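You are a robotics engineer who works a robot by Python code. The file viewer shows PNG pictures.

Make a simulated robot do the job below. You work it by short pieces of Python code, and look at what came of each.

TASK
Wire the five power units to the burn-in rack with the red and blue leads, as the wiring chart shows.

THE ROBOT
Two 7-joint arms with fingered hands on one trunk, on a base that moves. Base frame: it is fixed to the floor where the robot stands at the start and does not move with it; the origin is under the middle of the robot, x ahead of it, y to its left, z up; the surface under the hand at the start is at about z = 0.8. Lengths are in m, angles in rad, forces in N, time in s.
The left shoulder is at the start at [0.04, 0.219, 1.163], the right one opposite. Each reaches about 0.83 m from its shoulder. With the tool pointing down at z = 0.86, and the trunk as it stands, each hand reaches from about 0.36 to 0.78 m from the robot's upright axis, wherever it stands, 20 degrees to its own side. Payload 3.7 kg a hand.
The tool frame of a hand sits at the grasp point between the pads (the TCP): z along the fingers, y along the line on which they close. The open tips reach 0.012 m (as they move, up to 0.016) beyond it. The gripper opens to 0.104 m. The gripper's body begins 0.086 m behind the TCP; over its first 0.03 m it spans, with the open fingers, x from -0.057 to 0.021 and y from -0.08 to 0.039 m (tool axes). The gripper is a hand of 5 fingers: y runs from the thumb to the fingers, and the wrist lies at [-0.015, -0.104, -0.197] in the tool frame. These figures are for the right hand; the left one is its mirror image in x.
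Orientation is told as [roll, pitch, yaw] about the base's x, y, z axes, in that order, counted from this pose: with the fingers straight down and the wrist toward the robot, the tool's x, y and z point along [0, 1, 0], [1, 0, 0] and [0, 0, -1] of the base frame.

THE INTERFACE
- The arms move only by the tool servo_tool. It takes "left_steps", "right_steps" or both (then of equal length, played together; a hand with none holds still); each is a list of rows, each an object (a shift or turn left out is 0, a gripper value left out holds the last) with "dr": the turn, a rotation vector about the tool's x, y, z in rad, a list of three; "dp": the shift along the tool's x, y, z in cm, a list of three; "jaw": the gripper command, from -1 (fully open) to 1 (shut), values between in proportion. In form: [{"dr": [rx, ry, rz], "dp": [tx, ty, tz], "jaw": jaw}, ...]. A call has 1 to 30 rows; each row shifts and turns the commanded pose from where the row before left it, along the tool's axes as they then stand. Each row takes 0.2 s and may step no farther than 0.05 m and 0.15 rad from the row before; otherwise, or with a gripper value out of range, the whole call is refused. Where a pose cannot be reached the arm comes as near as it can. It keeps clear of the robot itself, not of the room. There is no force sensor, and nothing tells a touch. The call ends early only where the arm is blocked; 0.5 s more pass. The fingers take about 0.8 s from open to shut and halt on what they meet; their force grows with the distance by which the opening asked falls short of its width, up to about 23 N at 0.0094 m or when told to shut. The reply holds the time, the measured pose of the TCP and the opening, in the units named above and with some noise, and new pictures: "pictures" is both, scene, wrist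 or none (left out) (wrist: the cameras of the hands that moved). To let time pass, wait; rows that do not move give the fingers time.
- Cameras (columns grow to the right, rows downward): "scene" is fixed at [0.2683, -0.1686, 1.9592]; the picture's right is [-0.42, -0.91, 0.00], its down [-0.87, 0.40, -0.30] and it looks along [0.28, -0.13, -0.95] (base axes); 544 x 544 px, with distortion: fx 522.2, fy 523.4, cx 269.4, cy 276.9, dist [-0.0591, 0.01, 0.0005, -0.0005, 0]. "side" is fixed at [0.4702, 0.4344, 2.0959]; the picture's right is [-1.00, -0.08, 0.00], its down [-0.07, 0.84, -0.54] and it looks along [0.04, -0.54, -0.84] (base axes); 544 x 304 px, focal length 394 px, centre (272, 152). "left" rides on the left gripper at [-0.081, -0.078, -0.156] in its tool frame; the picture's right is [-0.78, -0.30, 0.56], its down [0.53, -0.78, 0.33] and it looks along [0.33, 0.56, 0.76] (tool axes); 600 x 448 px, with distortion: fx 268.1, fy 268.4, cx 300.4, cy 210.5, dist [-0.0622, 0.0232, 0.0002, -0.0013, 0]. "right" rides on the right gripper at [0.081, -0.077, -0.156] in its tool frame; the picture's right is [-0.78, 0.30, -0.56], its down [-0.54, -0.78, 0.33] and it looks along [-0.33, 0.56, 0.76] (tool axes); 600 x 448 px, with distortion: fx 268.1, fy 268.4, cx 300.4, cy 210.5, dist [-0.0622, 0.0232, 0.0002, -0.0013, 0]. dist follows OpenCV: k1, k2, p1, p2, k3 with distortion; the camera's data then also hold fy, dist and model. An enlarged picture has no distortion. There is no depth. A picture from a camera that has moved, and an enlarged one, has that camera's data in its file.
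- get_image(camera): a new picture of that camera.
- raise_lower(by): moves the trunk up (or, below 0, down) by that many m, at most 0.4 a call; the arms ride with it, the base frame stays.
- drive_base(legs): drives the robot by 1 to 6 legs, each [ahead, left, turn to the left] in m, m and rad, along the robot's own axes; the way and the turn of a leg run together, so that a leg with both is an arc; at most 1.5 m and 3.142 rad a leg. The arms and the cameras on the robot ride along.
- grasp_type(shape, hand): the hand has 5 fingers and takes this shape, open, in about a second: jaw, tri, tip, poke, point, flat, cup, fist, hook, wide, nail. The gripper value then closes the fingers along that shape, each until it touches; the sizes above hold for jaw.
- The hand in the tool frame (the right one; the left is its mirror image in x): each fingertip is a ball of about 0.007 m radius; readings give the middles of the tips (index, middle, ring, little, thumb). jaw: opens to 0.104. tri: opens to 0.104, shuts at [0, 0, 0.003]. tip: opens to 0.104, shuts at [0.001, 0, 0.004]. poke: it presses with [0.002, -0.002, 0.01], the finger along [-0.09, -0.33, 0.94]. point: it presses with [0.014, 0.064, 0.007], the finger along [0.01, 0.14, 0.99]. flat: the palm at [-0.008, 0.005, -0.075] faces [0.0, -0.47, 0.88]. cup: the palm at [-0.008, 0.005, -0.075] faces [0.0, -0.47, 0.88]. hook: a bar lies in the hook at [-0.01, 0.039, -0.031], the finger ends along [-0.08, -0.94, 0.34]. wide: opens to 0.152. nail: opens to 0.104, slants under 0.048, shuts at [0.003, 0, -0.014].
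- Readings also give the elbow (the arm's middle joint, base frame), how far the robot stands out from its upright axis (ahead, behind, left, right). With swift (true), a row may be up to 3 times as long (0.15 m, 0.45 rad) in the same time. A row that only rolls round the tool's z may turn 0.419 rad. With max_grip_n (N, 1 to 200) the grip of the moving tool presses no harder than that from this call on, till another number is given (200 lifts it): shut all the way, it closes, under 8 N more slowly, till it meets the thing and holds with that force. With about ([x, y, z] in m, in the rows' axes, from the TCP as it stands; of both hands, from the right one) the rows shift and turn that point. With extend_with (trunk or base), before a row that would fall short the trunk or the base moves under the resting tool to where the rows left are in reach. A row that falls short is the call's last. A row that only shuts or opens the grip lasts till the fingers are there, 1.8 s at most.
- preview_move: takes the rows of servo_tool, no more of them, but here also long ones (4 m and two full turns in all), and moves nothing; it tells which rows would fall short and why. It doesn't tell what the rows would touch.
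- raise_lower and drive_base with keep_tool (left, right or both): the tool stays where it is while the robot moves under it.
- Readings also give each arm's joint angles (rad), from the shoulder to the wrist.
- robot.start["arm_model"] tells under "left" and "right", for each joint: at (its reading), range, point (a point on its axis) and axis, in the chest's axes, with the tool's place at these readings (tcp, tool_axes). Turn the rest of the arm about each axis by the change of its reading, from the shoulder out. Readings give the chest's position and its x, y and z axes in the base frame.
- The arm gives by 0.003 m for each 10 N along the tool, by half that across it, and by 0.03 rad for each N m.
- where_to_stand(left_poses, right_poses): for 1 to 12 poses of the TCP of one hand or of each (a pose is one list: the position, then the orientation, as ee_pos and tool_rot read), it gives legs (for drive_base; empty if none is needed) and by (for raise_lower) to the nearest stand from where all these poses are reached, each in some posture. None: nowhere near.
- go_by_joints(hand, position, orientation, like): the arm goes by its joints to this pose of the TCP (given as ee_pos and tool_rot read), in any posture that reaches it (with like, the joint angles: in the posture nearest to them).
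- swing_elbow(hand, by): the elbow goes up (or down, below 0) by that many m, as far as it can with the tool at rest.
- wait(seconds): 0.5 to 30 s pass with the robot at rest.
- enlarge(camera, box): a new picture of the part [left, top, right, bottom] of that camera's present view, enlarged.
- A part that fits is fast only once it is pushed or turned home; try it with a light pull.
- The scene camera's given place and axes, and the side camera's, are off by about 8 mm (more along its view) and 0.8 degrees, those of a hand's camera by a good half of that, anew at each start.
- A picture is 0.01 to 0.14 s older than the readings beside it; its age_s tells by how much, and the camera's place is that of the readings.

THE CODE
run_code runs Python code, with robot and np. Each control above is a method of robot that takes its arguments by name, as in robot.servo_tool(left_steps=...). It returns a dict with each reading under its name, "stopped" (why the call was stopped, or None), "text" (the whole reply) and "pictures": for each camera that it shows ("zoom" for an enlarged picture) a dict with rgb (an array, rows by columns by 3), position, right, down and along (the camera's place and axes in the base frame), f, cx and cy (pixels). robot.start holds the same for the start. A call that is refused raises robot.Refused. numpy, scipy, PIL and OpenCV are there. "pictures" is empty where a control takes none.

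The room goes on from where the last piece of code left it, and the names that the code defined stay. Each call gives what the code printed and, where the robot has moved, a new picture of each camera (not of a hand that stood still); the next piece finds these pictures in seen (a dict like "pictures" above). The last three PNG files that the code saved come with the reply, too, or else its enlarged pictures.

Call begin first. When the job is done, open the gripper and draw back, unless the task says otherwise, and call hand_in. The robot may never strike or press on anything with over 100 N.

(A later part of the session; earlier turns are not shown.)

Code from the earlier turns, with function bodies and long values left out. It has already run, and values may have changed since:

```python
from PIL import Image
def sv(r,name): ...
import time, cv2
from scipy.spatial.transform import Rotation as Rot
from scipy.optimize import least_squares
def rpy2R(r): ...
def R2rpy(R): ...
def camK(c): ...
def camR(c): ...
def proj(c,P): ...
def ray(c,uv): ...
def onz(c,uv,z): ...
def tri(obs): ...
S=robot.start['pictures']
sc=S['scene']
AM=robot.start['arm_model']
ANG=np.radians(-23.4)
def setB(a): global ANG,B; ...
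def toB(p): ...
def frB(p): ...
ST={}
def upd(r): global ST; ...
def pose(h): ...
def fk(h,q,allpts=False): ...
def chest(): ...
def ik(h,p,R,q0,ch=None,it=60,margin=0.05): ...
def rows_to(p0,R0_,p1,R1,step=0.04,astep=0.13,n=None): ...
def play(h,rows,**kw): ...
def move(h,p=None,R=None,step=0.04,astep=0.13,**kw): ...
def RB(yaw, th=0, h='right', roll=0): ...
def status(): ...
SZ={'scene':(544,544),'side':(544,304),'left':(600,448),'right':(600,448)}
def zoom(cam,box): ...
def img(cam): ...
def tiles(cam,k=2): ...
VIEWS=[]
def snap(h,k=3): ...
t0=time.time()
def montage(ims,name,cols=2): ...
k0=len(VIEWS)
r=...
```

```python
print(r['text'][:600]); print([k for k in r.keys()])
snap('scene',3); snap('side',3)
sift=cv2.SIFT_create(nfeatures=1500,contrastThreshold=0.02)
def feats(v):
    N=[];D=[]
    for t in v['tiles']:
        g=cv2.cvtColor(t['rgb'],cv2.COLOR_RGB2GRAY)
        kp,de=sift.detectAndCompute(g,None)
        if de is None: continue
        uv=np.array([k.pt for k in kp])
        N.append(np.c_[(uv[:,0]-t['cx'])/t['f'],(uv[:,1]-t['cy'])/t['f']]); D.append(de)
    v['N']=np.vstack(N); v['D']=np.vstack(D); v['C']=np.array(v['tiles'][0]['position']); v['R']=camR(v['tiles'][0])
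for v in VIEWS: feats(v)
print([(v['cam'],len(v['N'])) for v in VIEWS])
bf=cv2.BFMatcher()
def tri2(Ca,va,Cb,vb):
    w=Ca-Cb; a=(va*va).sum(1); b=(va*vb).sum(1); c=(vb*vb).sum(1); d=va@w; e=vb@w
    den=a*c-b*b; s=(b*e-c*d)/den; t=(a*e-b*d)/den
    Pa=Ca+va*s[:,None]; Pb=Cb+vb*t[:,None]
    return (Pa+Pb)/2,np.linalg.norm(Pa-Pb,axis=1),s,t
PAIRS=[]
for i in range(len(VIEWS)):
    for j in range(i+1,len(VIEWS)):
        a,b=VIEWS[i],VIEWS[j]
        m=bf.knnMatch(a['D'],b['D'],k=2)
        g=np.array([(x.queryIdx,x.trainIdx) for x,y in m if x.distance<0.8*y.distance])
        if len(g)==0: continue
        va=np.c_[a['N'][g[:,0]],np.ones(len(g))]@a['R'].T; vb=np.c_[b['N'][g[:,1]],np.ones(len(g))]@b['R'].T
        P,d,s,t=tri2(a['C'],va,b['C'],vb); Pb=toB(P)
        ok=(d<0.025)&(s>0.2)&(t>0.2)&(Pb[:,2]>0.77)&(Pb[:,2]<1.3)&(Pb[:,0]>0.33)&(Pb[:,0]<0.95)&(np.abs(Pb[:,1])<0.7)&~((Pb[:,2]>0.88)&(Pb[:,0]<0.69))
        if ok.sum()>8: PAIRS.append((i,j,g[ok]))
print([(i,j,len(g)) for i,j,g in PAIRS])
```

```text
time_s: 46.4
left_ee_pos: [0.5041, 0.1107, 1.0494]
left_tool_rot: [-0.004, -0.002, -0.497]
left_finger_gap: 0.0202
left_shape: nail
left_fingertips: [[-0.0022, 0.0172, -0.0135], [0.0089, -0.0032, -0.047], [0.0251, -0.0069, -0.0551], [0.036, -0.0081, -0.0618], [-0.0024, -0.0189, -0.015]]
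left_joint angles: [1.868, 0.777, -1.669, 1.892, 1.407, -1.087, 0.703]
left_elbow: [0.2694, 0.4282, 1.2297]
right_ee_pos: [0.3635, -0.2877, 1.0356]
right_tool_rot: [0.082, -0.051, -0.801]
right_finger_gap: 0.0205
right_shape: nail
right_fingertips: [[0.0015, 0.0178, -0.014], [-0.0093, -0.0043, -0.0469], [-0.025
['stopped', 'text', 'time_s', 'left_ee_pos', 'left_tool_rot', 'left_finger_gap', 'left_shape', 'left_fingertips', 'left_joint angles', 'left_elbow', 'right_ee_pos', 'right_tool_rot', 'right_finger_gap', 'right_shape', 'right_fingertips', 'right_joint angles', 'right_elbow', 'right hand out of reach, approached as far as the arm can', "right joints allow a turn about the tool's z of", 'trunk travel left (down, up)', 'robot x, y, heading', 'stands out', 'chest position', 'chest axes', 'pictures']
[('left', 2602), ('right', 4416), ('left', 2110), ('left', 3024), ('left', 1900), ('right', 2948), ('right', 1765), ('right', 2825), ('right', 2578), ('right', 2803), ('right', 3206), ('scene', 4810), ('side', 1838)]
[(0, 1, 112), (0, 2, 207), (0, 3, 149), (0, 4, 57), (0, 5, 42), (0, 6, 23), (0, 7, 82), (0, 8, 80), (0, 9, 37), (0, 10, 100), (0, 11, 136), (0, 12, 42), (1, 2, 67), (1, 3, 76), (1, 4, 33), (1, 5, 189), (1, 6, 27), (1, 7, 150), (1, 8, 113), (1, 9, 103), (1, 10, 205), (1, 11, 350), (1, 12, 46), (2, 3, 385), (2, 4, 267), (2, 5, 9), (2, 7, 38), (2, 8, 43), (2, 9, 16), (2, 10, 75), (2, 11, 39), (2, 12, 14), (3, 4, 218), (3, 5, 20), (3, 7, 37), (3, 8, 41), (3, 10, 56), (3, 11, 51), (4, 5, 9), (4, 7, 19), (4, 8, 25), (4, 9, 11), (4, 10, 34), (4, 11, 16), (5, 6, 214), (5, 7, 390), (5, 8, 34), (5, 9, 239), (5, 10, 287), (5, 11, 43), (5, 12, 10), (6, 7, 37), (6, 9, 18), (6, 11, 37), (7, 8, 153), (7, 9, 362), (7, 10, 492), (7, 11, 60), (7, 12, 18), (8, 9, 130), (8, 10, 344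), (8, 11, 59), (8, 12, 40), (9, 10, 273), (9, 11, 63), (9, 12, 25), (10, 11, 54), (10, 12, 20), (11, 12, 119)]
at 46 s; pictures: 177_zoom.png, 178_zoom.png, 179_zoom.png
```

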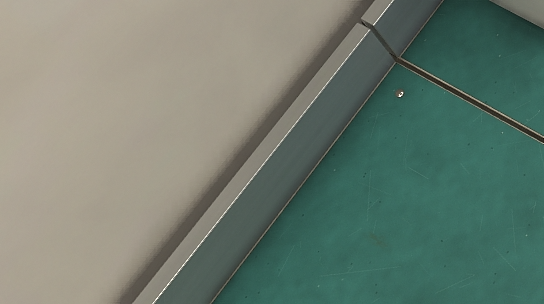

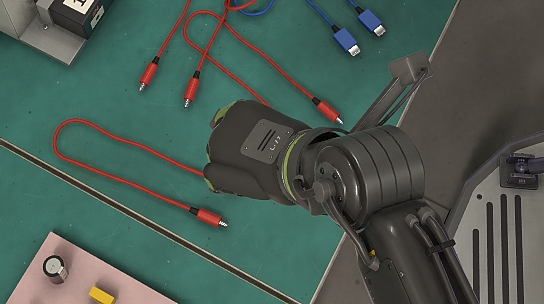

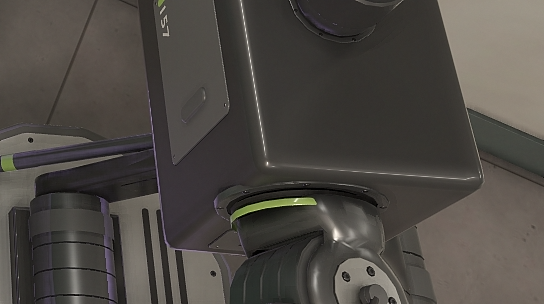

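```python
CAMS=['left','right','scene','side']
def solve_ba(pairs,x0=None,fs=0.002):
    nv=len(VIEWS)
    def cams(x):
        out=[]
        for k,v in enumerate(VIEWS):
            c=x[6*CAMS.index(v['cam']):][:6]; e=x[24+6*k:][:6]
            C=v['C']+v['R']@c[:3]; R=v['R']@Rot.from_rotvec(c[3:]).as_matrix()
            if 'pose' in v:
                Re=Rot.from_rotvec(e[3:]).as_matrix(); p=v['pose'][0]
                C=p+Re@(C-p)+e[:3]; R=Re@R
            out.append((C,R))
        return out
    data=[(i,j,np.c_[VIEWS[i]['N'][g[:,0]]+0.25/760,np.ones(len(g))],np.c_[VIEWS[j]['N'][g[:,1]]+0.25/760,np.ones(len(g))]) for i,j,g in pairs]
    def epi(x):
        cs=cams(x); res=[]
        for i,j,a,b in data:
            va=a@cs[i][1].T; vb=b@cs[j][1].T
            P,d,s,t=tri2(cs[i][0],va,cs[j][0],vb)
            nn=np.cross(va,vb); nn/=np.linalg.norm(nn,axis=1)[:,None]
            res.append((nn@(cs[i][0]-cs[j][0]))/np.hypot(s,t))
        return res
    pr=np.r_[np.tile([.005]*3+[.008]*3,2),np.tile([.01]*3+[.014]*3,2),np.tile([.0006]*3+[.0012]*3,nv)]
    def f(x):
        e=np.concatenate(epi(x))/fs
        e=np.sign(e)*np.sqrt(np.log1p(e*e))
        return np.r_[e,x/pr]
    s=least_squares(f,np.zeros(24+6*nv) if x0 is None else x0,x_scale=pr,max_nfev=25)
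    return s,epi(s.x),cams(s.x)
s,ep,cs=solve_ba(PAIRS,fs=0.004)
s,ep,cs=solve_ba(PAIRS,s.x,fs=0.001)
P2=[(i,j,g[np.abs(e)<0.002]) for (i,j,g),e in zip(PAIRS,ep) if (np.abs(e)<0.002).sum()>5]
s,ep,cs=solve_ba(P2,s.x,fs=0.0006)
e=np.concatenate(ep); print(len(e),np.median(np.abs(e)))
print(s.x[:24].reshape(4,6)); print(s.x[24:].reshape(-1,6))
cov=np.linalg.inv(s.jac.T@s.jac); print(np.sqrt(np.diag(cov))[:24].reshape(4,6))
Image.fromarray(VIEWS[9]['tiles'][1]['rgb']).save('a.png')
```

```text
6698 0.00019701962618593063
[[-0.0019  0.0017 -0.0091 -0.0029  0.0008  0.0006]
 [-0.0015  0.0021 -0.003  -0.0085  0.0016  0.0005]
 [-0.0002  0.0011 -0.002   0.0008  0.001  -0.0028]
 [ 0.0056  0.0031 -0.0107 -0.0038 -0.0075 -0.0009]]
[[ 0.001   0.0003 -0.001   0.0001 -0.0001  0.    ]
 [ 0.0005 -0.0011  0.0007 -0.0014 -0.0004 -0.002 ]
 [-0.0012 -0.0009  0.0015 -0.0003 -0.0002 -0.001 ]
 [-0.0001  0.0005 -0.0005 -0.0005  0.0004  0.0011]
 [-0.      0.0001 -0.      0.0003 -0.0002 -0.0002]
 [-0.001   0.0007  0.      0.0011  0.0008 -0.0011]
 [ 0.0004 -0.0005  0.0006 -0.0009 -0.0013  0.0024]
 [ 0.0005  0.0008 -0.0003 -0.0001 -0.0004 -0.0005]
 [ 0.0005 -0.0005 -0.0003  0.0004 -0.0007  0.0008]
 [-0.0006 -0.     -0.0006  0.0002  0.0005 -0.0005]
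 [ 0.0001  0.0006 -0.0001  0.0006  0.0009  0.0009]
 [ 0.      0.      0.      0.      0.      0.    ]
 [ 0.      0.      0.      0.      0.      0.    ]]
[[0.0013 0.0008 0.0017 0.0013 0.0011 0.0013]
 [0.0009 0.0007 0.0018 0.0009 0.0009 0.0013]
 [0.0009 0.0013 0.002  0.0011 0.0008 0.0014]
 [0.0021 0.0022 0.0022 0.0013 0.0014 0.0016]]
at 46 s; pictures: a.png
```

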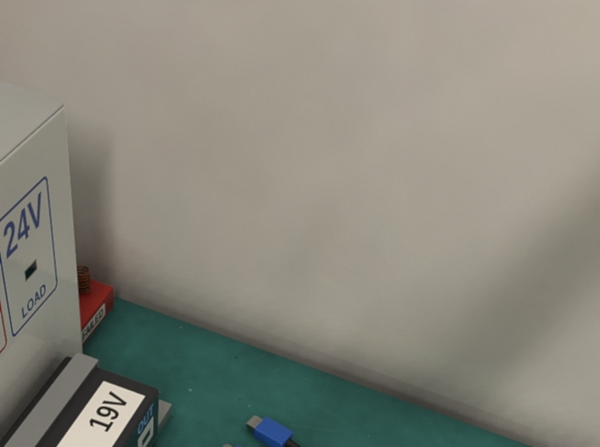

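```python
CAL={c:s.x[6*i:6*i+6].copy() for i,c in enumerate(CAMS)}
def cal(c):
    if c.get('cal'): return c
    c=dict(c); R=camR(c); x=CAL[c['cam']]
    c['position']=np.array(c['position'])+R@x[:3]; R=R@Rot.from_rotvec(x[3:]).as_matrix()
    c['right'],c['down'],c['along']=R.T; c['cal']=True; c['cx']-=0.5; c['cy']-=0.5
    return c
def setview():
    for v,(C,R) in zip(VIEWS,cs):
        v['ct']=[]
        for t in v['tiles']:
            c=dict(t); c['position']=C; c['right'],c['down'],c['along']=R.T; c['cal']=True; c['cx']-=0.5; c['cy']-=0.5; v['ct'].append(c)
setview()
PT=[]
for (i,j,g),e in zip(P2,ep):
    g=g[np.abs(e)<0.0006]
    if len(g)==0: continue
    va=np.c_[VIEWS[i]['N'][g[:,0]]+.25/760,np.ones(len(g))]@cs[i][1].T; vb=np.c_[VIEWS[j]['N'][g[:,1]]+.25/760,np.ones(len(g))]@cs[j][1].T
    P,d,s_,t=tri2(cs[i][0],va,cs[j][0],vb)
    ang=np.arccos((va*vb).sum(1)/np.linalg.norm(va,axis=1)/np.linalg.norm(vb,axis=1))
    PT.append(P[ang>0.2])
PT=np.vstack(PT); Q=toB(PT)
def fitpl(Q,sel,ax,others):
    X=Q[sel]; A=np.c_[np.ones(len(X)),X[:,others]]
    sol=least_squares(lambda c:A@c-X[:,ax],[np.median(X[:,ax]),0,0],loss='cauchy',f_scale=0.0005)
    return sol.x,len(X),np.median(np.abs(sol.fun))
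print('rack',fitpl(Q,(Q[:,2]>0.89)&(Q[:,2]<0.99)&(Q[:,0]>0.75)&(Q[:,0]<0.8),0,[1,2]))
print('unit front',fitpl(Q,(Q[:,2]>0.815)&(Q[:,2]<0.85)&(Q[:,0]>0.69)&(Q[:,0]<0.74),0,[1,2]))
print('unit top',fitpl(Q,(Q[:,2]>0.84)&(Q[:,2]<0.88)&(Q[:,0]>0.715)&(Q[:,0]<0.76),2,[0,1]))
print('mat',fitpl(Q,(Q[:,2]<0.83)&(Q[:,0]<0.68),2,[0,1]))
print('chart',fitpl(Q,(Q[:,2]>1.03),0,[1,2]))
print(np.histogram(Q[(Q[:,2]<0.83)&(Q[:,0]<0.68),2],np.arange(0.795,0.83,0.001)))
import PIL.ImageDraw as IDraw
im=Image.new('RGB',(700,600),'white'); d=IDraw.Draw(im)
for q in Q: d.point(((q[0]-0.5)*1500,600-(q[2]-0.78)*1200),'black')
im.save('a.png')
```

```text
rack (array([ 0.7871, -0.0037, -0.0003]), 1297, np.float64(0.0002487490892837396))
unit front (array([ 0.7073, -0.003 ,  0.0055]), 224, np.float64(0.0003833980797786074))
unit top (array([ 0.8651, -0.0168,  0.0014]), 989, np.float64(0.0003611241100882623))
mat (array([0.7976, 0.0001, 0.0005]), 630, np.float64(0.0021241179306534796))
chart (array([ 0.5476, -0.0036,  0.2682]), 446, np.float64(0.0002903421712053822))
(array([ 10,  21, 247,  28,  22,  27,  31,  22,  38,  46,  40,  29,  18,  10,   3,   7,   6,   1,   1,   1,   1,   1,   0,   1,   0,   0,   1,   0,   0,   0,
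         0,   0,   0,   0]), array([0.795, 0.796, 0.797, 0.798, 0.799, 0.8  , 0.801, 0.802, 0.803, 0.804, 0.805, 0.806, 0.807, 0.808, 0.809, 0.81 , 0.811, 0.812, 0.813, 0.814, 0.815,
       0.816, 0.817, 0.818, 0.819, 0.82 , 0.821, 0.822, 0.823, 0.824, 0.825, 0.826, 0.827, 0.828, 0.829]))
at 46 s; pictures: a.png
```

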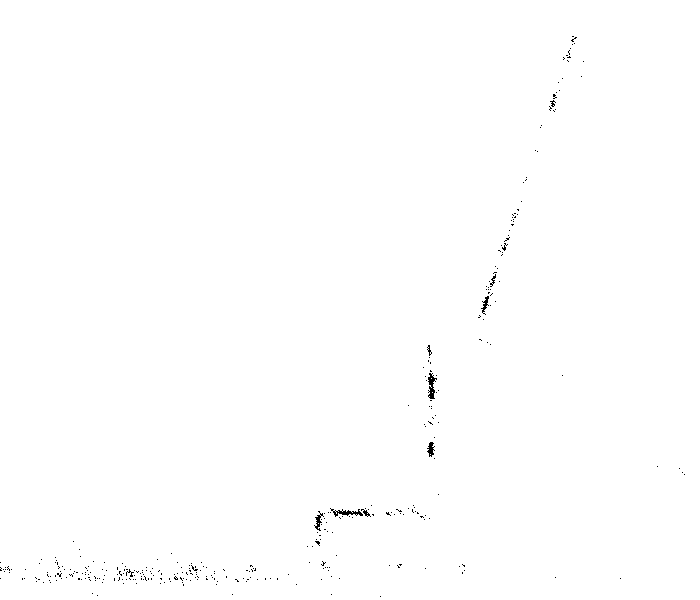

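```python
setB(np.radians(-23.4)+0.0036)
def sample(pics,Pw):
    sh=Pw.shape[:2]; out=np.zeros(sh+(3,),np.uint8); P=Pw.reshape(-1,3)
    for c in pics:
        c=cal(c); Qc=(P-c['position'])@camR(c); K,d=camK(c)
        x=Qc[:,0]/Qc[:,2]; y=Qc[:,1]/Qc[:,2]; r2=x*x+y*y
        if np.any(d):
            k=1+d[0]*r2+d[1]*r2*r2; x,y=x*k+2*d[2]*x*y+d[3]*(r2+2*x*x),y*k+d[2]*(r2+2*y*y)+2*d[3]*x*y
        u=(K[0,0]*x+K[0,2]).reshape(sh).astype(np.float32); v=(K[1,1]*y+K[1,2]).reshape(sh).astype(np.float32)
        H,W=c['rgb'].shape[:2]; ok=(Qc[:,2].reshape(sh)>0)&(u>=-.5)&(u<=W-.5)&(v>=-.5)&(v<=H-.5)
        im=cv2.remap(c['rgb'],u,v,cv2.INTER_CUBIC,borderMode=cv2.BORDER_REPLICATE); out[ok]=im[ok]
    return out
def face(pics,n,l0,l1,z0,z1,res):
    L,Z=np.meshgrid(np.arange(l0,l1,-res),np.arange(z1,z0,-res))
    return sample(pics,frB(np.dstack([np.full_like(L,n),L,Z])))
def top(pics,z,n0,n1,l0,l1,res,grid=0.05):
    L,N=np.meshgrid(np.arange(l0,l1,-res),np.arange(n1,n0,-res))
    im=sample(pics,frB(np.dstack([N,L,np.full_like(L,z)])))
    if grid:
        for l in np.arange(np.ceil(l1/grid),l0/grid)*grid:
            u=int(round((l0-l)/res)); cv2.putText(im,'%.2f'%l,(u-14,10),0,0.35,(255,255,0),1)
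            for n in np.arange(np.ceil(n0/grid),n1/grid)*grid:
                v=int(round((n1-n)/res)); cv2.drawMarker(im,(u,v),(255,255,0),cv2.MARKER_CROSS,5,1)
        for n in np.arange(np.ceil(n0/grid),n1/grid)*grid:
            cv2.putText(im,'%.2f'%n,(0,int(round((n1-n)/res))+4),0,0.35,(255,255,0),1)
    return im
ims=[face(VIEWS[k]['ct'],0.7868,0.25,-0.55,0.89,0.99,0.0006) for k in [3,10,6]]+[face(VIEWS[k]['ct'],0.7118,0.25,-0.55,0.795,0.86,0.0006) for k in [3,10,6]]
Image.fromarray(np.vstack(ims)).save('a.png')
upd(robot.wait(seconds=0.5))
Image.fromarray(top(VIEWS[11]['ct'],0.803,0.33,0.80,0.42,-0.68,0.0008)).save('b.png')
```

```text
at 47 s; pictures: scene, side, a.png, b.png
```

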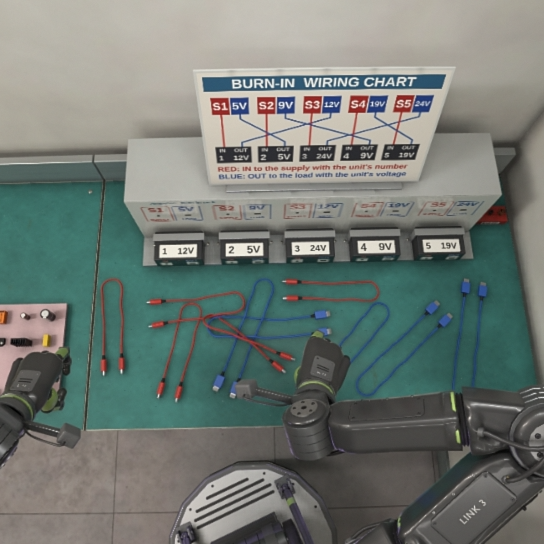

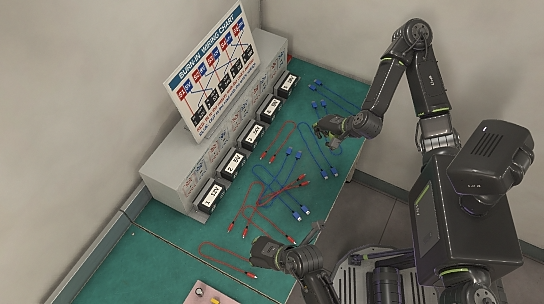

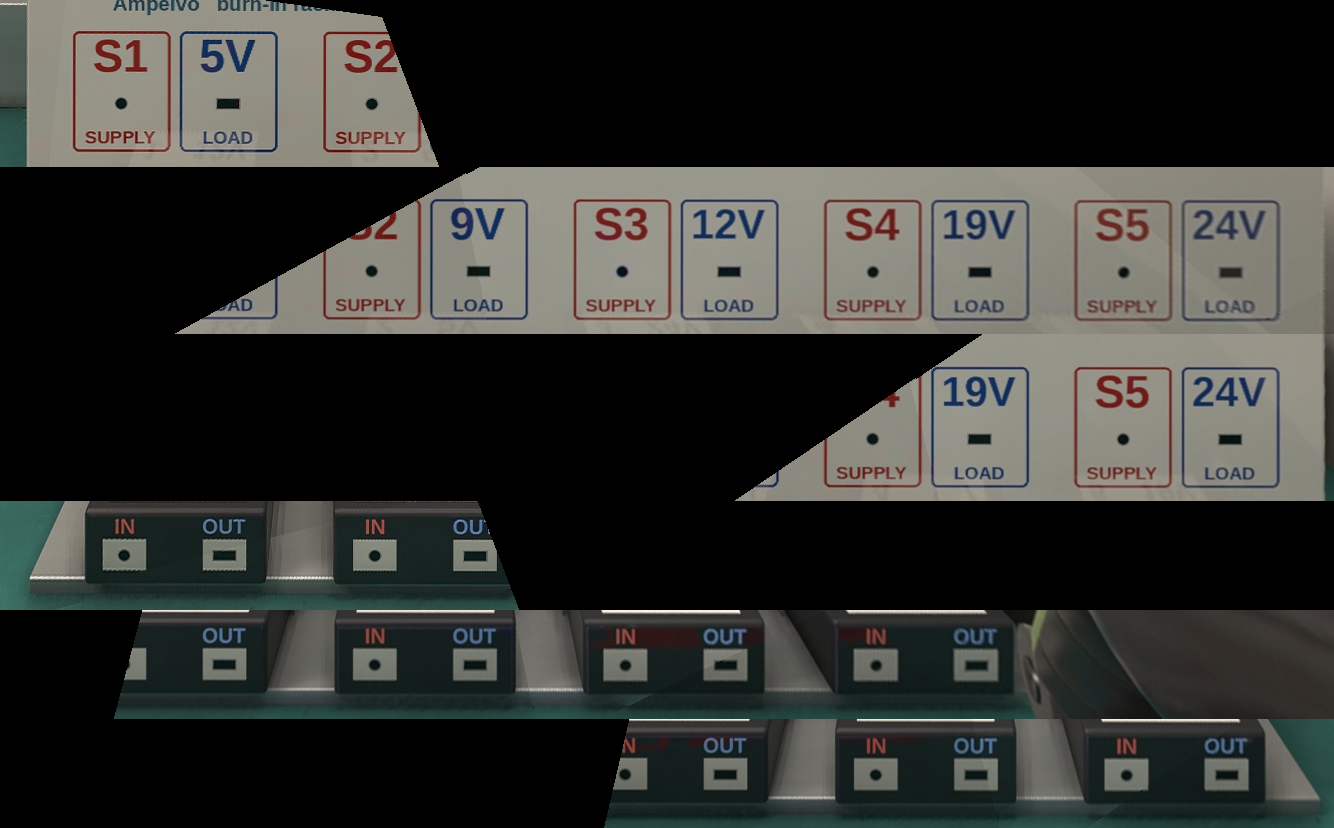

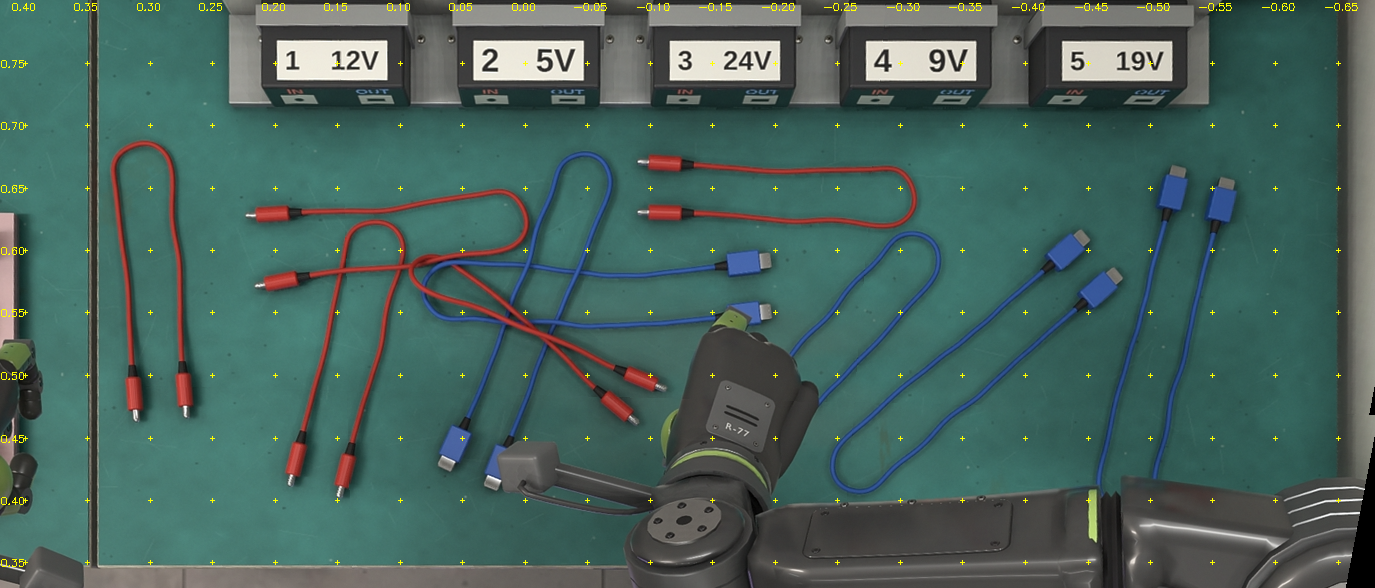

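```python
ZM=0.7975
SOCK={}
for i,v in enumerate(['5V','9V','12V','19V','24V']):
    SOCK['S%d'%(i+1)]=np.array([0.7868,0.1774-0.1503*i,0.9277]); SOCK[v]=np.array([0.7868,0.1132-0.1503*i,0.9277])
    SOCK['IN%d'%(i+1)]=np.array([0.7118,0.1756-0.1503*i,0.8274]); SOCK['OUT%d'%(i+1)]=np.array([0.7118,0.1155-0.1503*i,0.8274])
def upd(r):
    global ST
    if 'left_ee_pos' in r: ST=r
    if r.get('stopped'): print('STOPPED:',r['stopped'])
    odd=[k for k in r if not k.startswith(('left_','right_','chest','trunk travel','robot x','stands out','pictures','text','time_s','stopped')) and 'joints allow' not in k]
    r['odd']=bool(odd) or bool(r.get('stopped'))
    for k in odd: print('NOTE:',k,r[k])
    return r
def play(h,rows,**kw):
    for i in range(0,len(rows),30):
        r=upd(robot.servo_tool(**{h+'_steps':rows[i:i+30]},**kw))
        if r['odd']: return r
    return r
_M={}
for h in AM:
    A=np.array(AM[h]['axis']); A/=np.linalg.norm(A,axis=1)[:,None]
    Ks=np.array([[[0,-a[2],a[1]],[a[2],0,-a[0]],[-a[1],a[0],0]] for a in A])
    u,_,vt=np.linalg.svd(np.array(AM[h]['tool_axes']).T)
    _M[h]=(A,np.array(AM[h]['point']),Ks,Ks@Ks,np.array(AM[h]['at']),np.array(AM[h]['tcp']),u@vt,np.array(AM[h]['range']))
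I3=np.eye(3)
def fk(h,q,allpts=False):
    A,Pp,Ks,K2,at,tcp,Rt,rg=_M[h]; d=np.array(q)-at
    Rs=I3+np.sin(d)[:,None,None]*Ks+(1-np.cos(d))[:,None,None]*K2
    R=I3; t=np.zeros(3); pts=np.empty((7,3)); axs=np.empty((7,3))
    for i in range(7):
        pts[i]=R@Pp[i]+t; axs[i]=R@A[i]; R=R@Rs[i]; t=pts[i]-R@Pp[i]
    return (R@tcp+t,R@Rt,pts,axs) if allpts else (R@tcp+t,R@Rt)
def rlog(R): return cv2.Rodrigues(R)[0].ravel()
def rexp(v): return cv2.Rodrigues(np.array(v,float))[0]
def ik(h,p,R,q0,ch=None,it=40,margin=0.05):
    cp,cR=ch or chest(); p=cR.T@(p-cp); R=cR.T@R
    rg=_M[h][7]; lo=rg[:,0]+margin; hi=rg[:,1]-margin; q=np.clip(np.array(q0,float),lo,hi)
    for k in range(it):
        P,RR,pts,axs=fk(h,q,True)
        e=np.r_[p-P,0.3*rlog(R@RR.T)]
        if e@e<1e-7: break
        J=np.vstack([np.cross(axs,P-pts).T,0.3*axs.T])
        for _ in range(2):
            dq=J.T@np.linalg.solve(J@J.T+1e-4*np.eye(6),e)
            bl=((q<=lo+1e-9)&(dq<0))|((q>=hi-1e-9)&(dq>0))
            if not bl.any(): break
            J=J.copy(); J[:,bl]=0
        n=np.abs(dq).max()
        if n>0.5: dq*=0.5/n
        q=np.clip(q+dq,lo,hi)
    return q,np.linalg.norm(e),cp+pts@cR.T
CAMT={'right':(np.array([0.081,-0.077,-0.156]),np.array([[-0.7765,0.2959,-0.5564],[-0.534,-0.7777,0.3317],[-0.3346,0.5547,0.7619]]).T),
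      'left':(np.array([-0.081,-0.078,-0.156]),np.array([[-0.7757,-0.2971,0.5567],[0.5358,-0.7761,0.3324],[0.3333,0.5562,0.7613]]).T)}
def spheres(h,p,R,pts=None):
    m=np.array([1 if h=='right' else -1,1,1])
    loc=np.array([[0.002,0.012,-0.012,0.013],[0.002,-0.015,-0.012,0.013],[0,0.03,-0.04,0.02],[0,-0.04,-0.04,0.025],[-0.03,0.02,-0.06,0.03],[-0.015,-0.02,-0.09,0.045],[-0.015,-0.06,-0.135,0.045],[-0.015,-0.104,-0.197,0.06],[0.088,-0.088,-0.172,0.03],[0.04,-0.09,-0.18,0.025]])
    C=p+(loc[:,:3]*m)@R.T; r=loc[:,3]
    if pts is not None:
        ex=[pts[3]+(pts[5]-pts[3])*t for t in (0,.25,.5,.75)]+[pts[1]+(pts[3]-pts[1])*t for t in (.4,.7)]
        C=np.vstack([C,ex]); r=np.r_[r,[.07,.055,.05,.05,.06,.06]]
    return toB(C),r
BOX={'table':([0.346,-0.66,0.7],[1.1,2,ZM]),'rack':([0.787,-0.545,0.7],[1.1,0.235,1.0]),'units':([0.712,-0.545,0.7],[0.8,0.235,0.857]),'chart':([0.815,-0.38,1.0],[1.0,0.08,1.3]),'wall':([-2,-1,0],[2,-0.665,3]),'foam':([0.39,0.40,0.7],[0.64,0.7,0.85])}
def clear(C,r,skip=0):
    out={}
    for k,(a,b) in BOX.items():
        d=np.linalg.norm(np.maximum(0,np.maximum(np.array(a)-C,C-np.array(b))),axis=1)-r
        out[k]=d[skip:].min()
    k=min(out,key=out.get); return out[k],k
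def qnow(h): return np.array(ST[h+'_joint angles'])
def cursph(h):
    cp,cR=chest(); _,_,pts,_=fk(h,qnow(h),True); return spheres(h,*pose(h),cp+pts@cR.T)
def armgap(a,b): return (np.linalg.norm(a[0][:,None]-b[0][None],axis=2)-a[1][:,None]-b[1][None]).min()
def other(h): return 'left' if h=='right' else 'right'
def lookposes(h,C,T,n=250,q0=None,ch=None,obst=None,seed=0,jit=0.0):
    # tool poses that put the camera at C (bench) with T in the free part of the picture
    rng=np.random.default_rng(seed); ct,cRt=CAMT[h]; q0=qnow(h) if q0 is None else q0; out=[]
    obst=cursph(other(h)) if obst is None else obst
    for i in range(n):
        Cw=frB(np.array(C)+jit*rng.normal(size=3)); d=frB(T)-Cw; d/=np.linalg.norm(d)
        x=rng.uniform(0.15,0.85)*(1 if h=='left' else -1); y=rng.uniform(-0.55,0.55)
        v=cRt@np.array([x,y,1.]); v/=np.linalg.norm(v)
        ax=np.cross(v,d); Ra=rexp(ax/np.linalg.norm(ax)*np.arccos(v@d)); R=rexp(d*rng.uniform(-np.pi,np.pi))@Ra
        p=Cw-R@ct
        if clear(*spheres(h,p,R))[0]<0.02 or armgap(spheres(h,p,R),obst)<0.03: continue
        q,e,pts=ik(h,p,R,q0,ch,margin=0.15)
        if e>1e-3: continue
        sp=spheres(h,p,R,pts); c=clear(*sp)[0]; g=armgap(sp,obst)
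        if c<0.02 or g<0.03: continue
        out.append((np.linalg.norm(q-q0)-8*min(c,0.05)-8*min(g,0.08),p,R,q,c,g))
    return sorted(out,key=lambda o:o[0])
r=move('right',frB([0.50,-0.2,1.0]),RB(80,0)); status()
L=lookposes('left',[0.53,0.16,1.04],[0.5,-0.2,1.03]); print(len(L))
for o in L[:3]: print(o[0],toB(o[1]),toB(o[2][:,2]),o[3],o[4:])
pv=robot.preview_move(left_steps=rows_to(*pose('left'),L[0][1],L[0][2])); print(pv['text'])
```

```text
left B [0.42   0.2996 1.0495] z [-0. -0. -1.] x [ 0.09  1.   -0.  ] gap 0.0202 nail elb [0.079 0.5   1.23 ] q [ 1.87  0.78 -1.67  1.89  1.41 -1.09  0.7 ]
right B [ 0.4988 -0.2023  0.9992] z [ 0.  0. -1.] x [0.18 0.98 0.  ] gap 0.0205 nail elb [ 0.271 -0.466  1.184] q [-0.25  1.64  0.36  2.36 -2.09  1.48 -1.73]
base B [ 0.0004 -0.0028] head 23.4 chest z 1.1628 t 48.5
123
0.41875433175971477 [0.4811 0.0149 0.9237] [-0.1676 -0.985  -0.042 ] [ 1.2059  0.2168 -1.5065  1.2632  2.1042 -0.7716  1.312 ] (np.float64(0.06538213672616514), np.float64(0.20728712577747946))
0.45995175231191754 [0.5162 0.01   0.9205] [-0.0925 -0.9946 -0.0461] [ 1.1301  0.1734 -1.4359  1.1965  2.0424 -0.6304  1.1429] (np.float64(0.060289249621958946), np.float64(0.20870470441360214))
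0.47070275000877626 [0.4604 0.0161 0.9331] [-0.1456 -0.9888 -0.0337] [ 1.2789  0.2423 -1.5614  1.3336  2.1286 -0.8487  1.5694] (np.float64(0.078252757289093), np.float64(0.20029889100940357))
every row is in reach
left fingertips at the last pose, as now bent (base frame): [[0.466, -0.171, 0.909], [0.466, -0.132, 0.922], [0.458, -0.117, 0.916], [0.453, -0.106, 0.911], [0.45, -0.161, 0.938]]
at 49 s; pictures: scene, right, side
```

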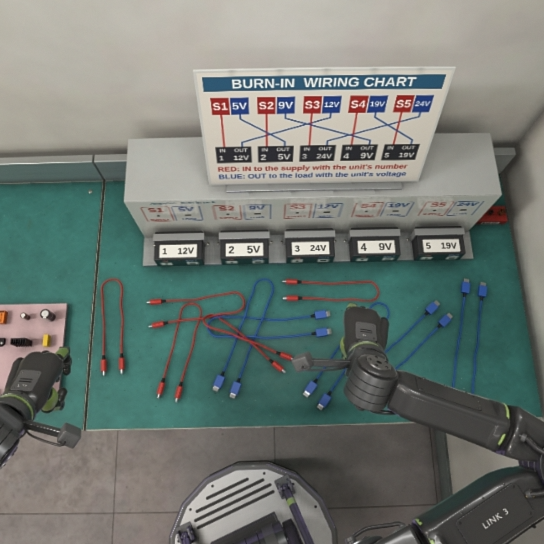

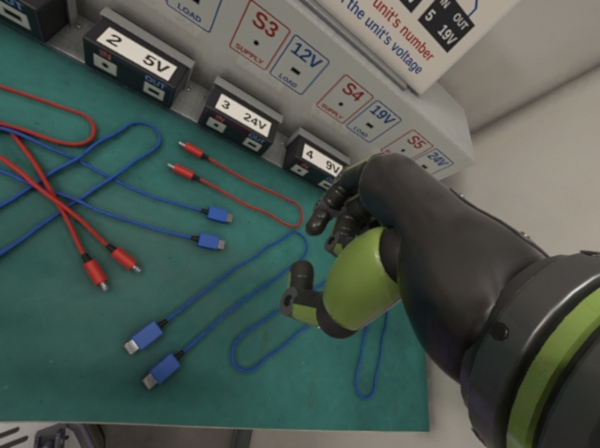

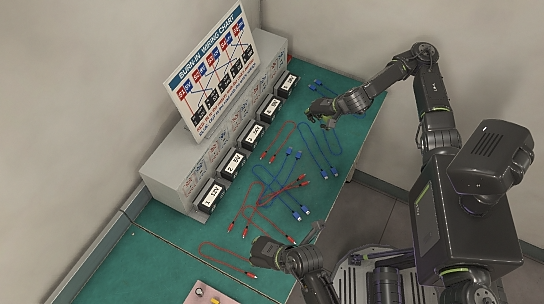

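```python
def pathcheck(h,p1,R1,p0=None,R0_=None,q0=None,ch=None,obst=None,skip=0):
    if p0 is None: p0,R0_=pose(h)
    q=qnow(h) if q0 is None else q0; obst=cursph(other(h)) if obst is None else obst
    rv=rlog(R0_.T@R1); n=int(max(2,np.linalg.norm(p1-p0)/0.02,np.linalg.norm(rv)/0.1)); cm=(9,'');gm=9;em=0
    for i in range(1,n+1):
        p=p0+(p1-p0)*i/n; R=R0_@rexp(rv*i/n); q,e,pts=ik(h,p,R,q,ch); sp=spheres(h,p,R,pts)
        cm=min(cm,clear(*sp,skip=skip)); gm=min(gm,armgap(sp,obst)); em=max(em,e)
    return cm,gm,em,q
print(pathcheck('left',L[0][1],L[0][2]))
move('left',L[0][1],L[0][2]); status()
def zoomat(cam,P,w=100,full=None):
    c=cal(full or img(cam)); u,v=proj(c,P)[0]; W,H=SZ[cam]; hh=w*H/W
    u=np.clip(u,w/2,W-w/2); v=np.clip(v,hh/2,H-hh/2)
    return cal(zoom(cam,[u-w/2,v-hh/2,u+w/2,v+hh/2]))
def ortho(pics,p,ex,ey,x0,x1,y0,y1,res,grid=0.01):
    X,Y=np.meshgrid(np.arange(x0,x1,res),np.arange(y0,y1,res))
    im=sample(pics,p+X[...,None]*ex+Y[...,None]*ey)
    if grid:
        for x in np.arange(np.ceil(x0/grid),x1/grid)*grid:
            for y in np.arange(np.ceil(y0/grid),y1/grid)*grid:
                cv2.drawMarker(im,(int(round((x-x0)/res)),int(round((y-y0)/res))),(255,0,255) if abs(x)+abs(y)<1e-6 else (255,255,0),cv2.MARKER_CROSS,7 if abs(x)+abs(y)<1e-6 else 3,1)
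    return im
ims=[]
for sh,j in [('nail',0.6),('nail',0.78),('tip',0.6),('tip',0.78)]:
    if ST['right_shape']!=sh: upd(robot.grasp_type(shape=sh,hand='right'))
    upd(robot.servo_tool(right_steps=[{'jaw':j}]))
    p,R=pose('right'); z=zoomat('left',p-0.03*R[:,2],170)
    ims.append(ortho([z],p,R[:,1],R[:,2],-0.075,0.075,-0.08,0.02,0.00025)); print(sh,ST['right_finger_gap'],ST['right_fingertips'])
montage(ims,'a.png')
```

```text
((np.float64(0.06538213672616514), 'table'), np.float64(0.20728712577747943), np.float64(3.1888903359469336e-06), array([ 1.2063,  0.2168, -1.5072,  1.263 ,  2.105 , -0.7713,  1.3116]))
left B [0.4823 0.0155 0.9215] z [-0.17 -0.99 -0.05] x [-0.82  0.16 -0.55] gap 0.0202 nail elb [0.201 0.38  1.055] q [ 1.2   0.22 -1.5   1.27  2.09 -0.78  1.32]
right B [ 0.4993 -0.2011  1.0009] z [ 0.01  0.   -1.  ] x [0.18 0.98 0.  ] gap 0.0205 nail elb [ 0.271 -0.467  1.187] q [-0.29  1.64  0.4   2.37 -2.09  1.49 -1.73]
base B [ 0.0004 -0.0028] head 23.4 chest z 1.1636 t 51.8
nail 0.0205 [[0.0015, 0.0178, -0.014], [-0.0093, -0.0043, -0.0469], [-0.0254, -0.0071, -0.0552], [-0.0358, -0.0079, -0.0625], [0.0021, -0.0183, -0.0145]]
nail 0.0104 [[0.0039, 0.0101, -0.0136], [-0.0084, -0.0044, -0.0482], [-0.0247, -0.007, -0.0564], [-0.0374, -0.0072, -0.0625], [0.003, -0.0117, -0.0158]]
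tip 0.0182 [[0.0009, 0.016, 0.0045], [-0.0091, -0.0034, -0.0467], [-0.0247, -0.007, -0.0564], [-0.0372, -0.0075, -0.0614], [0.0003, -0.0182, 0.0032]]
tip 0.0125 [[0.001, 0.0106, 0.0031], [-0.0085, -0.0036, -0.0473], [-0.0247, -0.0074, -0.0551], [-0.0363, -0.0075, -0.0621], [-0.0004, -0.0111, 0.0025]]
at 57 s; pictures: scene, right, left, side, a.png
```

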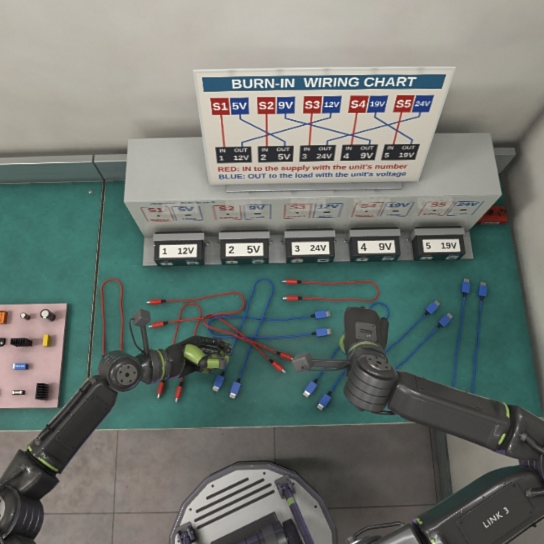

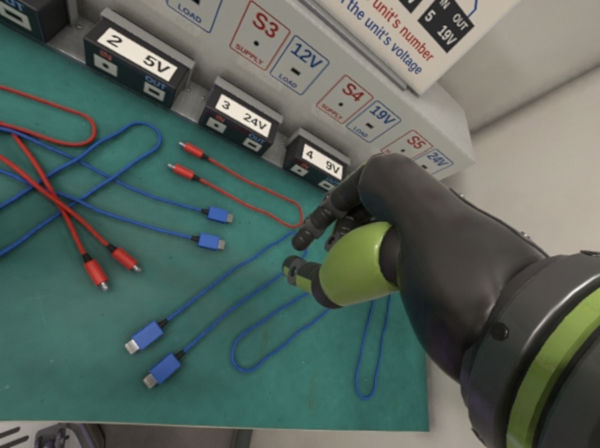

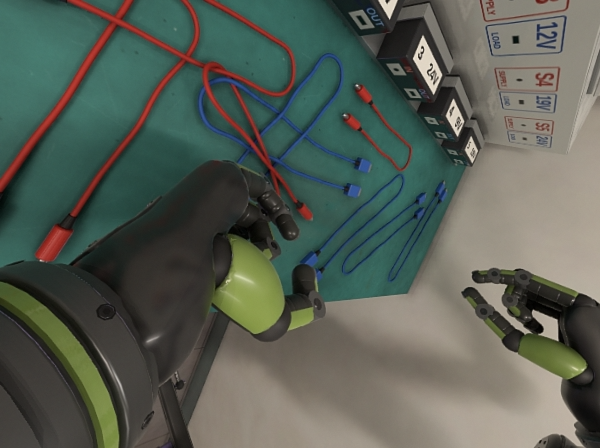

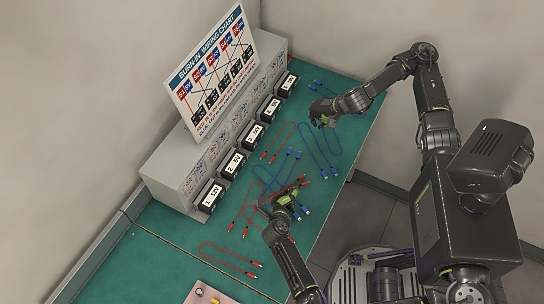

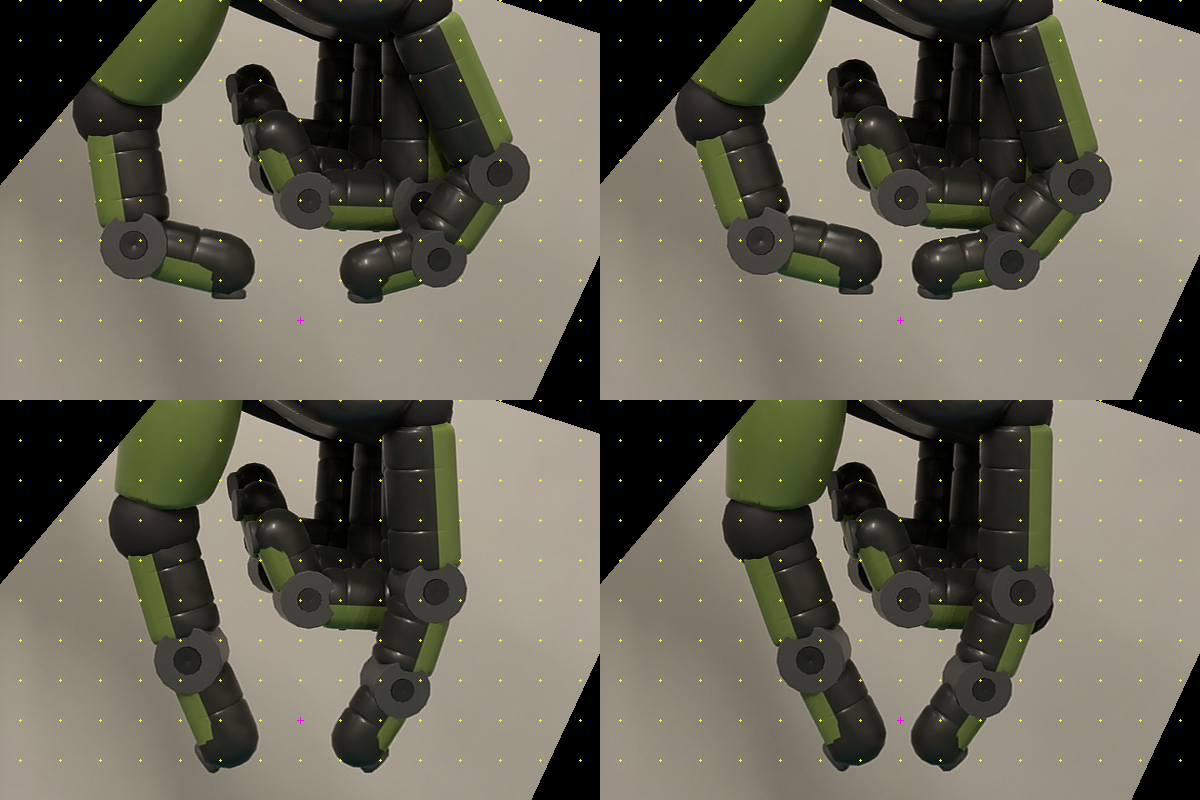

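```python
ims=[]
for P in [[0.497,-0.092,0.803],[0.55,-0.173,0.803],[0.43,0.022,0.803]]:
    for c in ['left','right']:
        pass
zl=zoomat('left',frB([0.63,-0.11,0.803]),100); zr=zoomat('right',frB([0.63,-0.11,0.803]),100)
zl2=zoomat('left',frB([0.57,-0.173,0.803]),100); zr2=zoomat('right',frB([0.57,-0.173,0.803]),100)
montage([zl['rgb'],zr['rgb'],zl2['rgb'],zr2['rgb']],'a.png')
v=VIEWS[3]['ct']
montage([top(v,0.807,0.40,0.48,0.09,-0.01,0.0002,0.01),top(v,0.8035,0.39,0.47,0.21,0.11,0.0002,0.01)],'b.png')
```

```text
at 57 s; pictures: a.png, b.png
```

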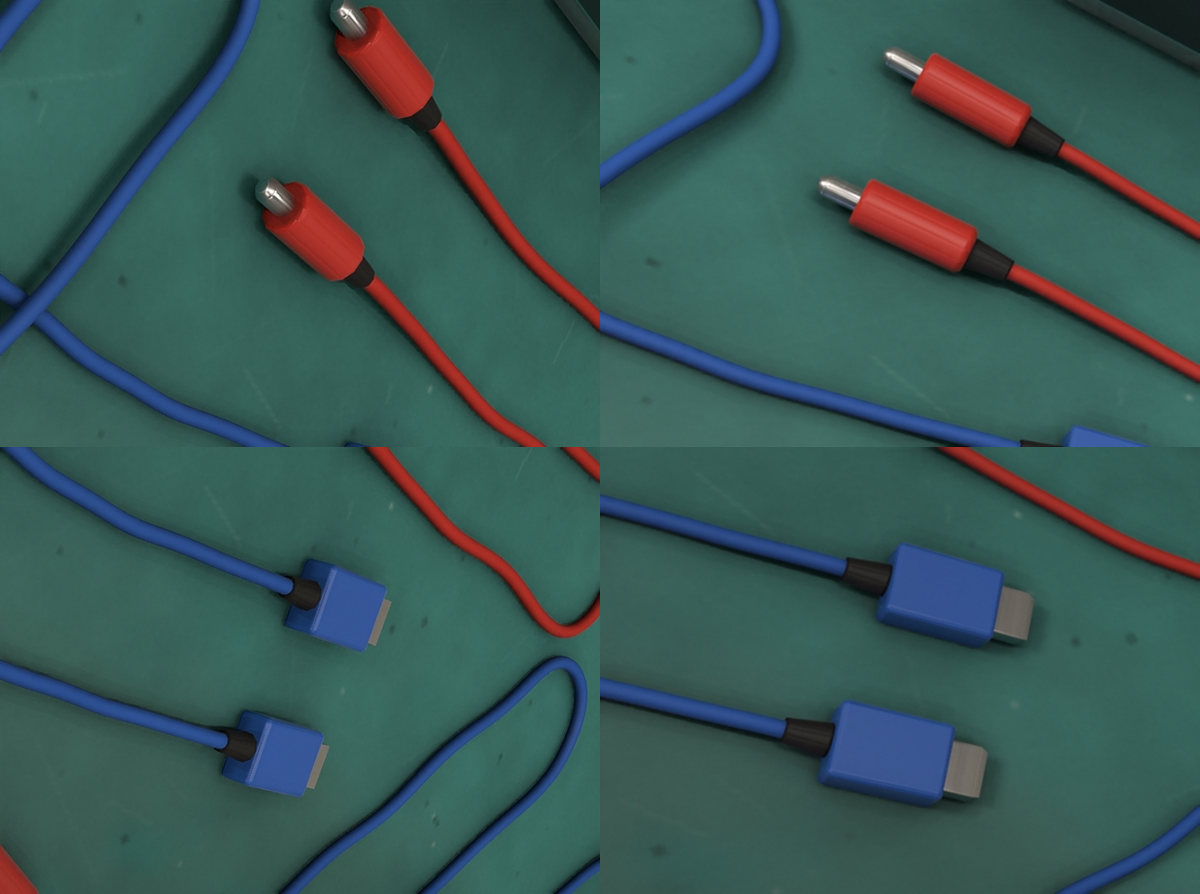

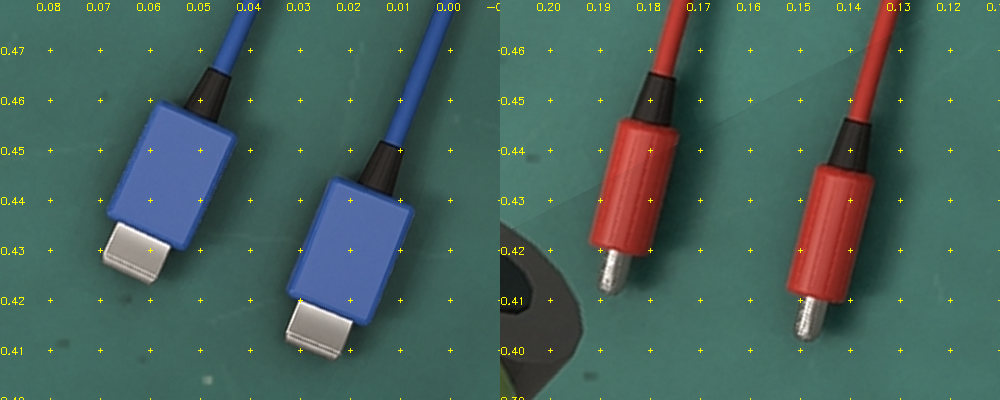

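```python
def zz(c,pts): return [(c,p) for p in pts]
A=[(267,275),(324,288),(305,349),(247,336),(222,325)]; Bq=[(246,255),(355,280),(341,343),(234,320),(220,334)]
for a,b in zip(A,Bq):
    P,e=tri([(zl2,a),(zr2,b)]); print(toB(P),e[0])
move('left',frB([0.42,0.25,1.05]),RB(-90,0,'left'))
L=lookposes('left',[0.12,0.52,0.80],[0.55,0.05,0.3],n=400,jit=0.03); print(len(L))
for o in L[:4]: print(o[0],toB(o[1]),toB(o[2][:,2]),o[3],o[4:])
status()
```

```text
[ 0.5555 -0.1616  0.8085] 0.00022555550401927627
[ 0.5588 -0.186   0.8092] 0.00013470547051410987
[ 0.5427 -0.1869  0.811 ] 0.00037618789159840193
[ 0.5401 -0.1638  0.8089] 0.0007639064631951029
[ 0.5397 -0.1636  0.8002] 2.6350268387926605e-05
342
0.6480601111577343 [0.1166 0.3431 0.7818] [ 0.4917 -0.8464 -0.2044] [ 1.2781  1.486  -2.1631  1.8799  2.3288 -0.8486  1.6808] (np.float64(0.18641878193885922), np.float64(0.5708143529716956))
0.6702726018298409 [0.1411 0.4224 0.643 ] [ 0.4454 -0.6954 -0.5639] [ 1.0742  1.1762 -2.1119  1.5302  2.0144 -0.6252  1.9344] (np.float64(0.14067372231747788), np.float64(0.5612539584533349))
0.6703529227635024 [0.1319 0.4212 0.6373] [ 0.4478 -0.6921 -0.5661] [ 1.1037  1.2027 -2.2139  1.5974  1.9211 -0.4348  1.8711] (np.float64(0.15424114462400554), np.float64(0.5625714487845292))
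0.7047178490020288 [0.1219 0.3321 0.7328] [ 0.5142 -0.8258 -0.2317] [ 1.1148  1.4029 -2.1621  1.8672  2.3621 -0.5354  1.4616] (np.float64(0.1872848009650311), np.float64(0.5692531972522301))
left B [0.4206 0.2505 1.0494] z [ 0. -0. -1.] x [ 0.  1. -0.] gap 0.0202 nail elb [0.107 0.476 1.256] q [ 1.95  0.65 -1.74  1.95  1.34 -1.11  1.  ]
right B [ 0.4994 -0.201   1.0005] z [ 0.  0. -1.] x [0.18 0.98 0.  ] gap 0.0115 tip elb [ 0.273 -0.467  1.185] q [-0.28  1.64  0.4   2.36 -2.09  1.49 -1.73]
base B [ 0.0004 -0.0028] head 23.4 chest z 1.1622 t 60.3
at 60 s; pictures: scene, left, side
```

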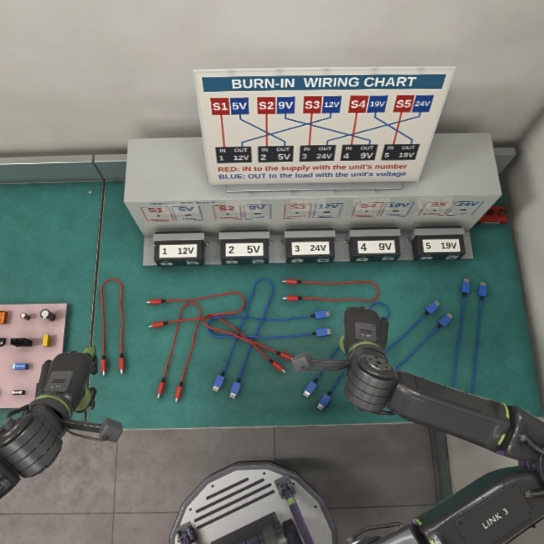

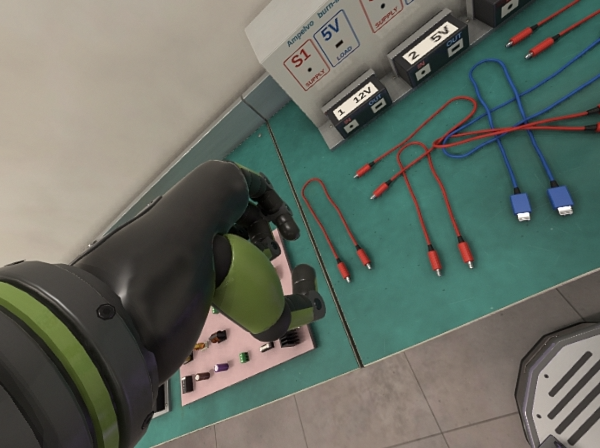

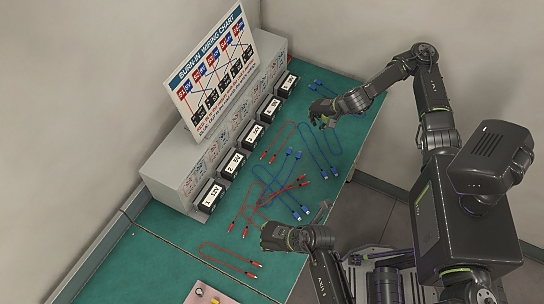

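```python
o=L[0]
pm=frB([0.2,0.36,1.0]); 
print(pathcheck('left',pm,o[2]))
r=move('left',pm,o[2]); status()
if not r['odd']:
    print(pathcheck('left',o[1],o[2]))
    r=move('left',o[1],o[2]); status()
under=cal(img('left'))
```

```text
((np.float64(0.17472759405986837), 'foam'), np.float64(0.22899214426393302), np.float64(0.0003090120734906192), array([ 1.7991,  1.5563, -1.8823,  2.0078,  2.3423, -1.3733,  2.289 ]))
left B [0.1981 0.3615 1.0003] z [ 0.5  -0.85 -0.2 ] x [-0.73 -0.53  0.43] gap 0.0202 nail elb [-0.158  0.516  1.16 ] q [ 1.76  1.56 -1.84  2.    2.35 -1.38  2.29]
right B [ 0.4975 -0.2011  1.0005] z [ 0.01  0.   -1.  ] x [0.18 0.98 0.  ] gap 0.0115 tip elb [ 0.273 -0.468  1.185] q [-0.28  1.64  0.4   2.36 -2.08  1.49 -1.73]
base B [ 0.0004 -0.0028] head 23.4 chest z 1.1614 t 64.9
((np.float64(0.1858127683698959), 'table'), np.float64(0.511700174227704), np.float64(1.1472300171706816e-05), array([ 1.3529,  1.4781, -2.2395,  1.8851,  2.3338, -0.8402,  1.6864]))
left B [0.1184 0.341  0.7825] z [ 0.49 -0.85 -0.2 ] x [-0.73 -0.53  0.43] gap 0.0203 nail elb [-0.139  0.522  1.139] q [ 1.27  1.49 -2.15  1.89  2.32 -0.85  1.7 ]
right B [ 0.4977 -0.2011  1.0004] z [ 0.01  0.   -1.  ] x [0.18 0.98 0.  ] gap 0.0115 tip elb [ 0.273 -0.468  1.185] q [-0.28  1.64  0.4   2.36 -2.08  1.49 -1.73]
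base B [ 0.0004 -0.0028] head 23.4 chest z 1.1614 t 67.2
at 67 s; pictures: scene, left, side
```

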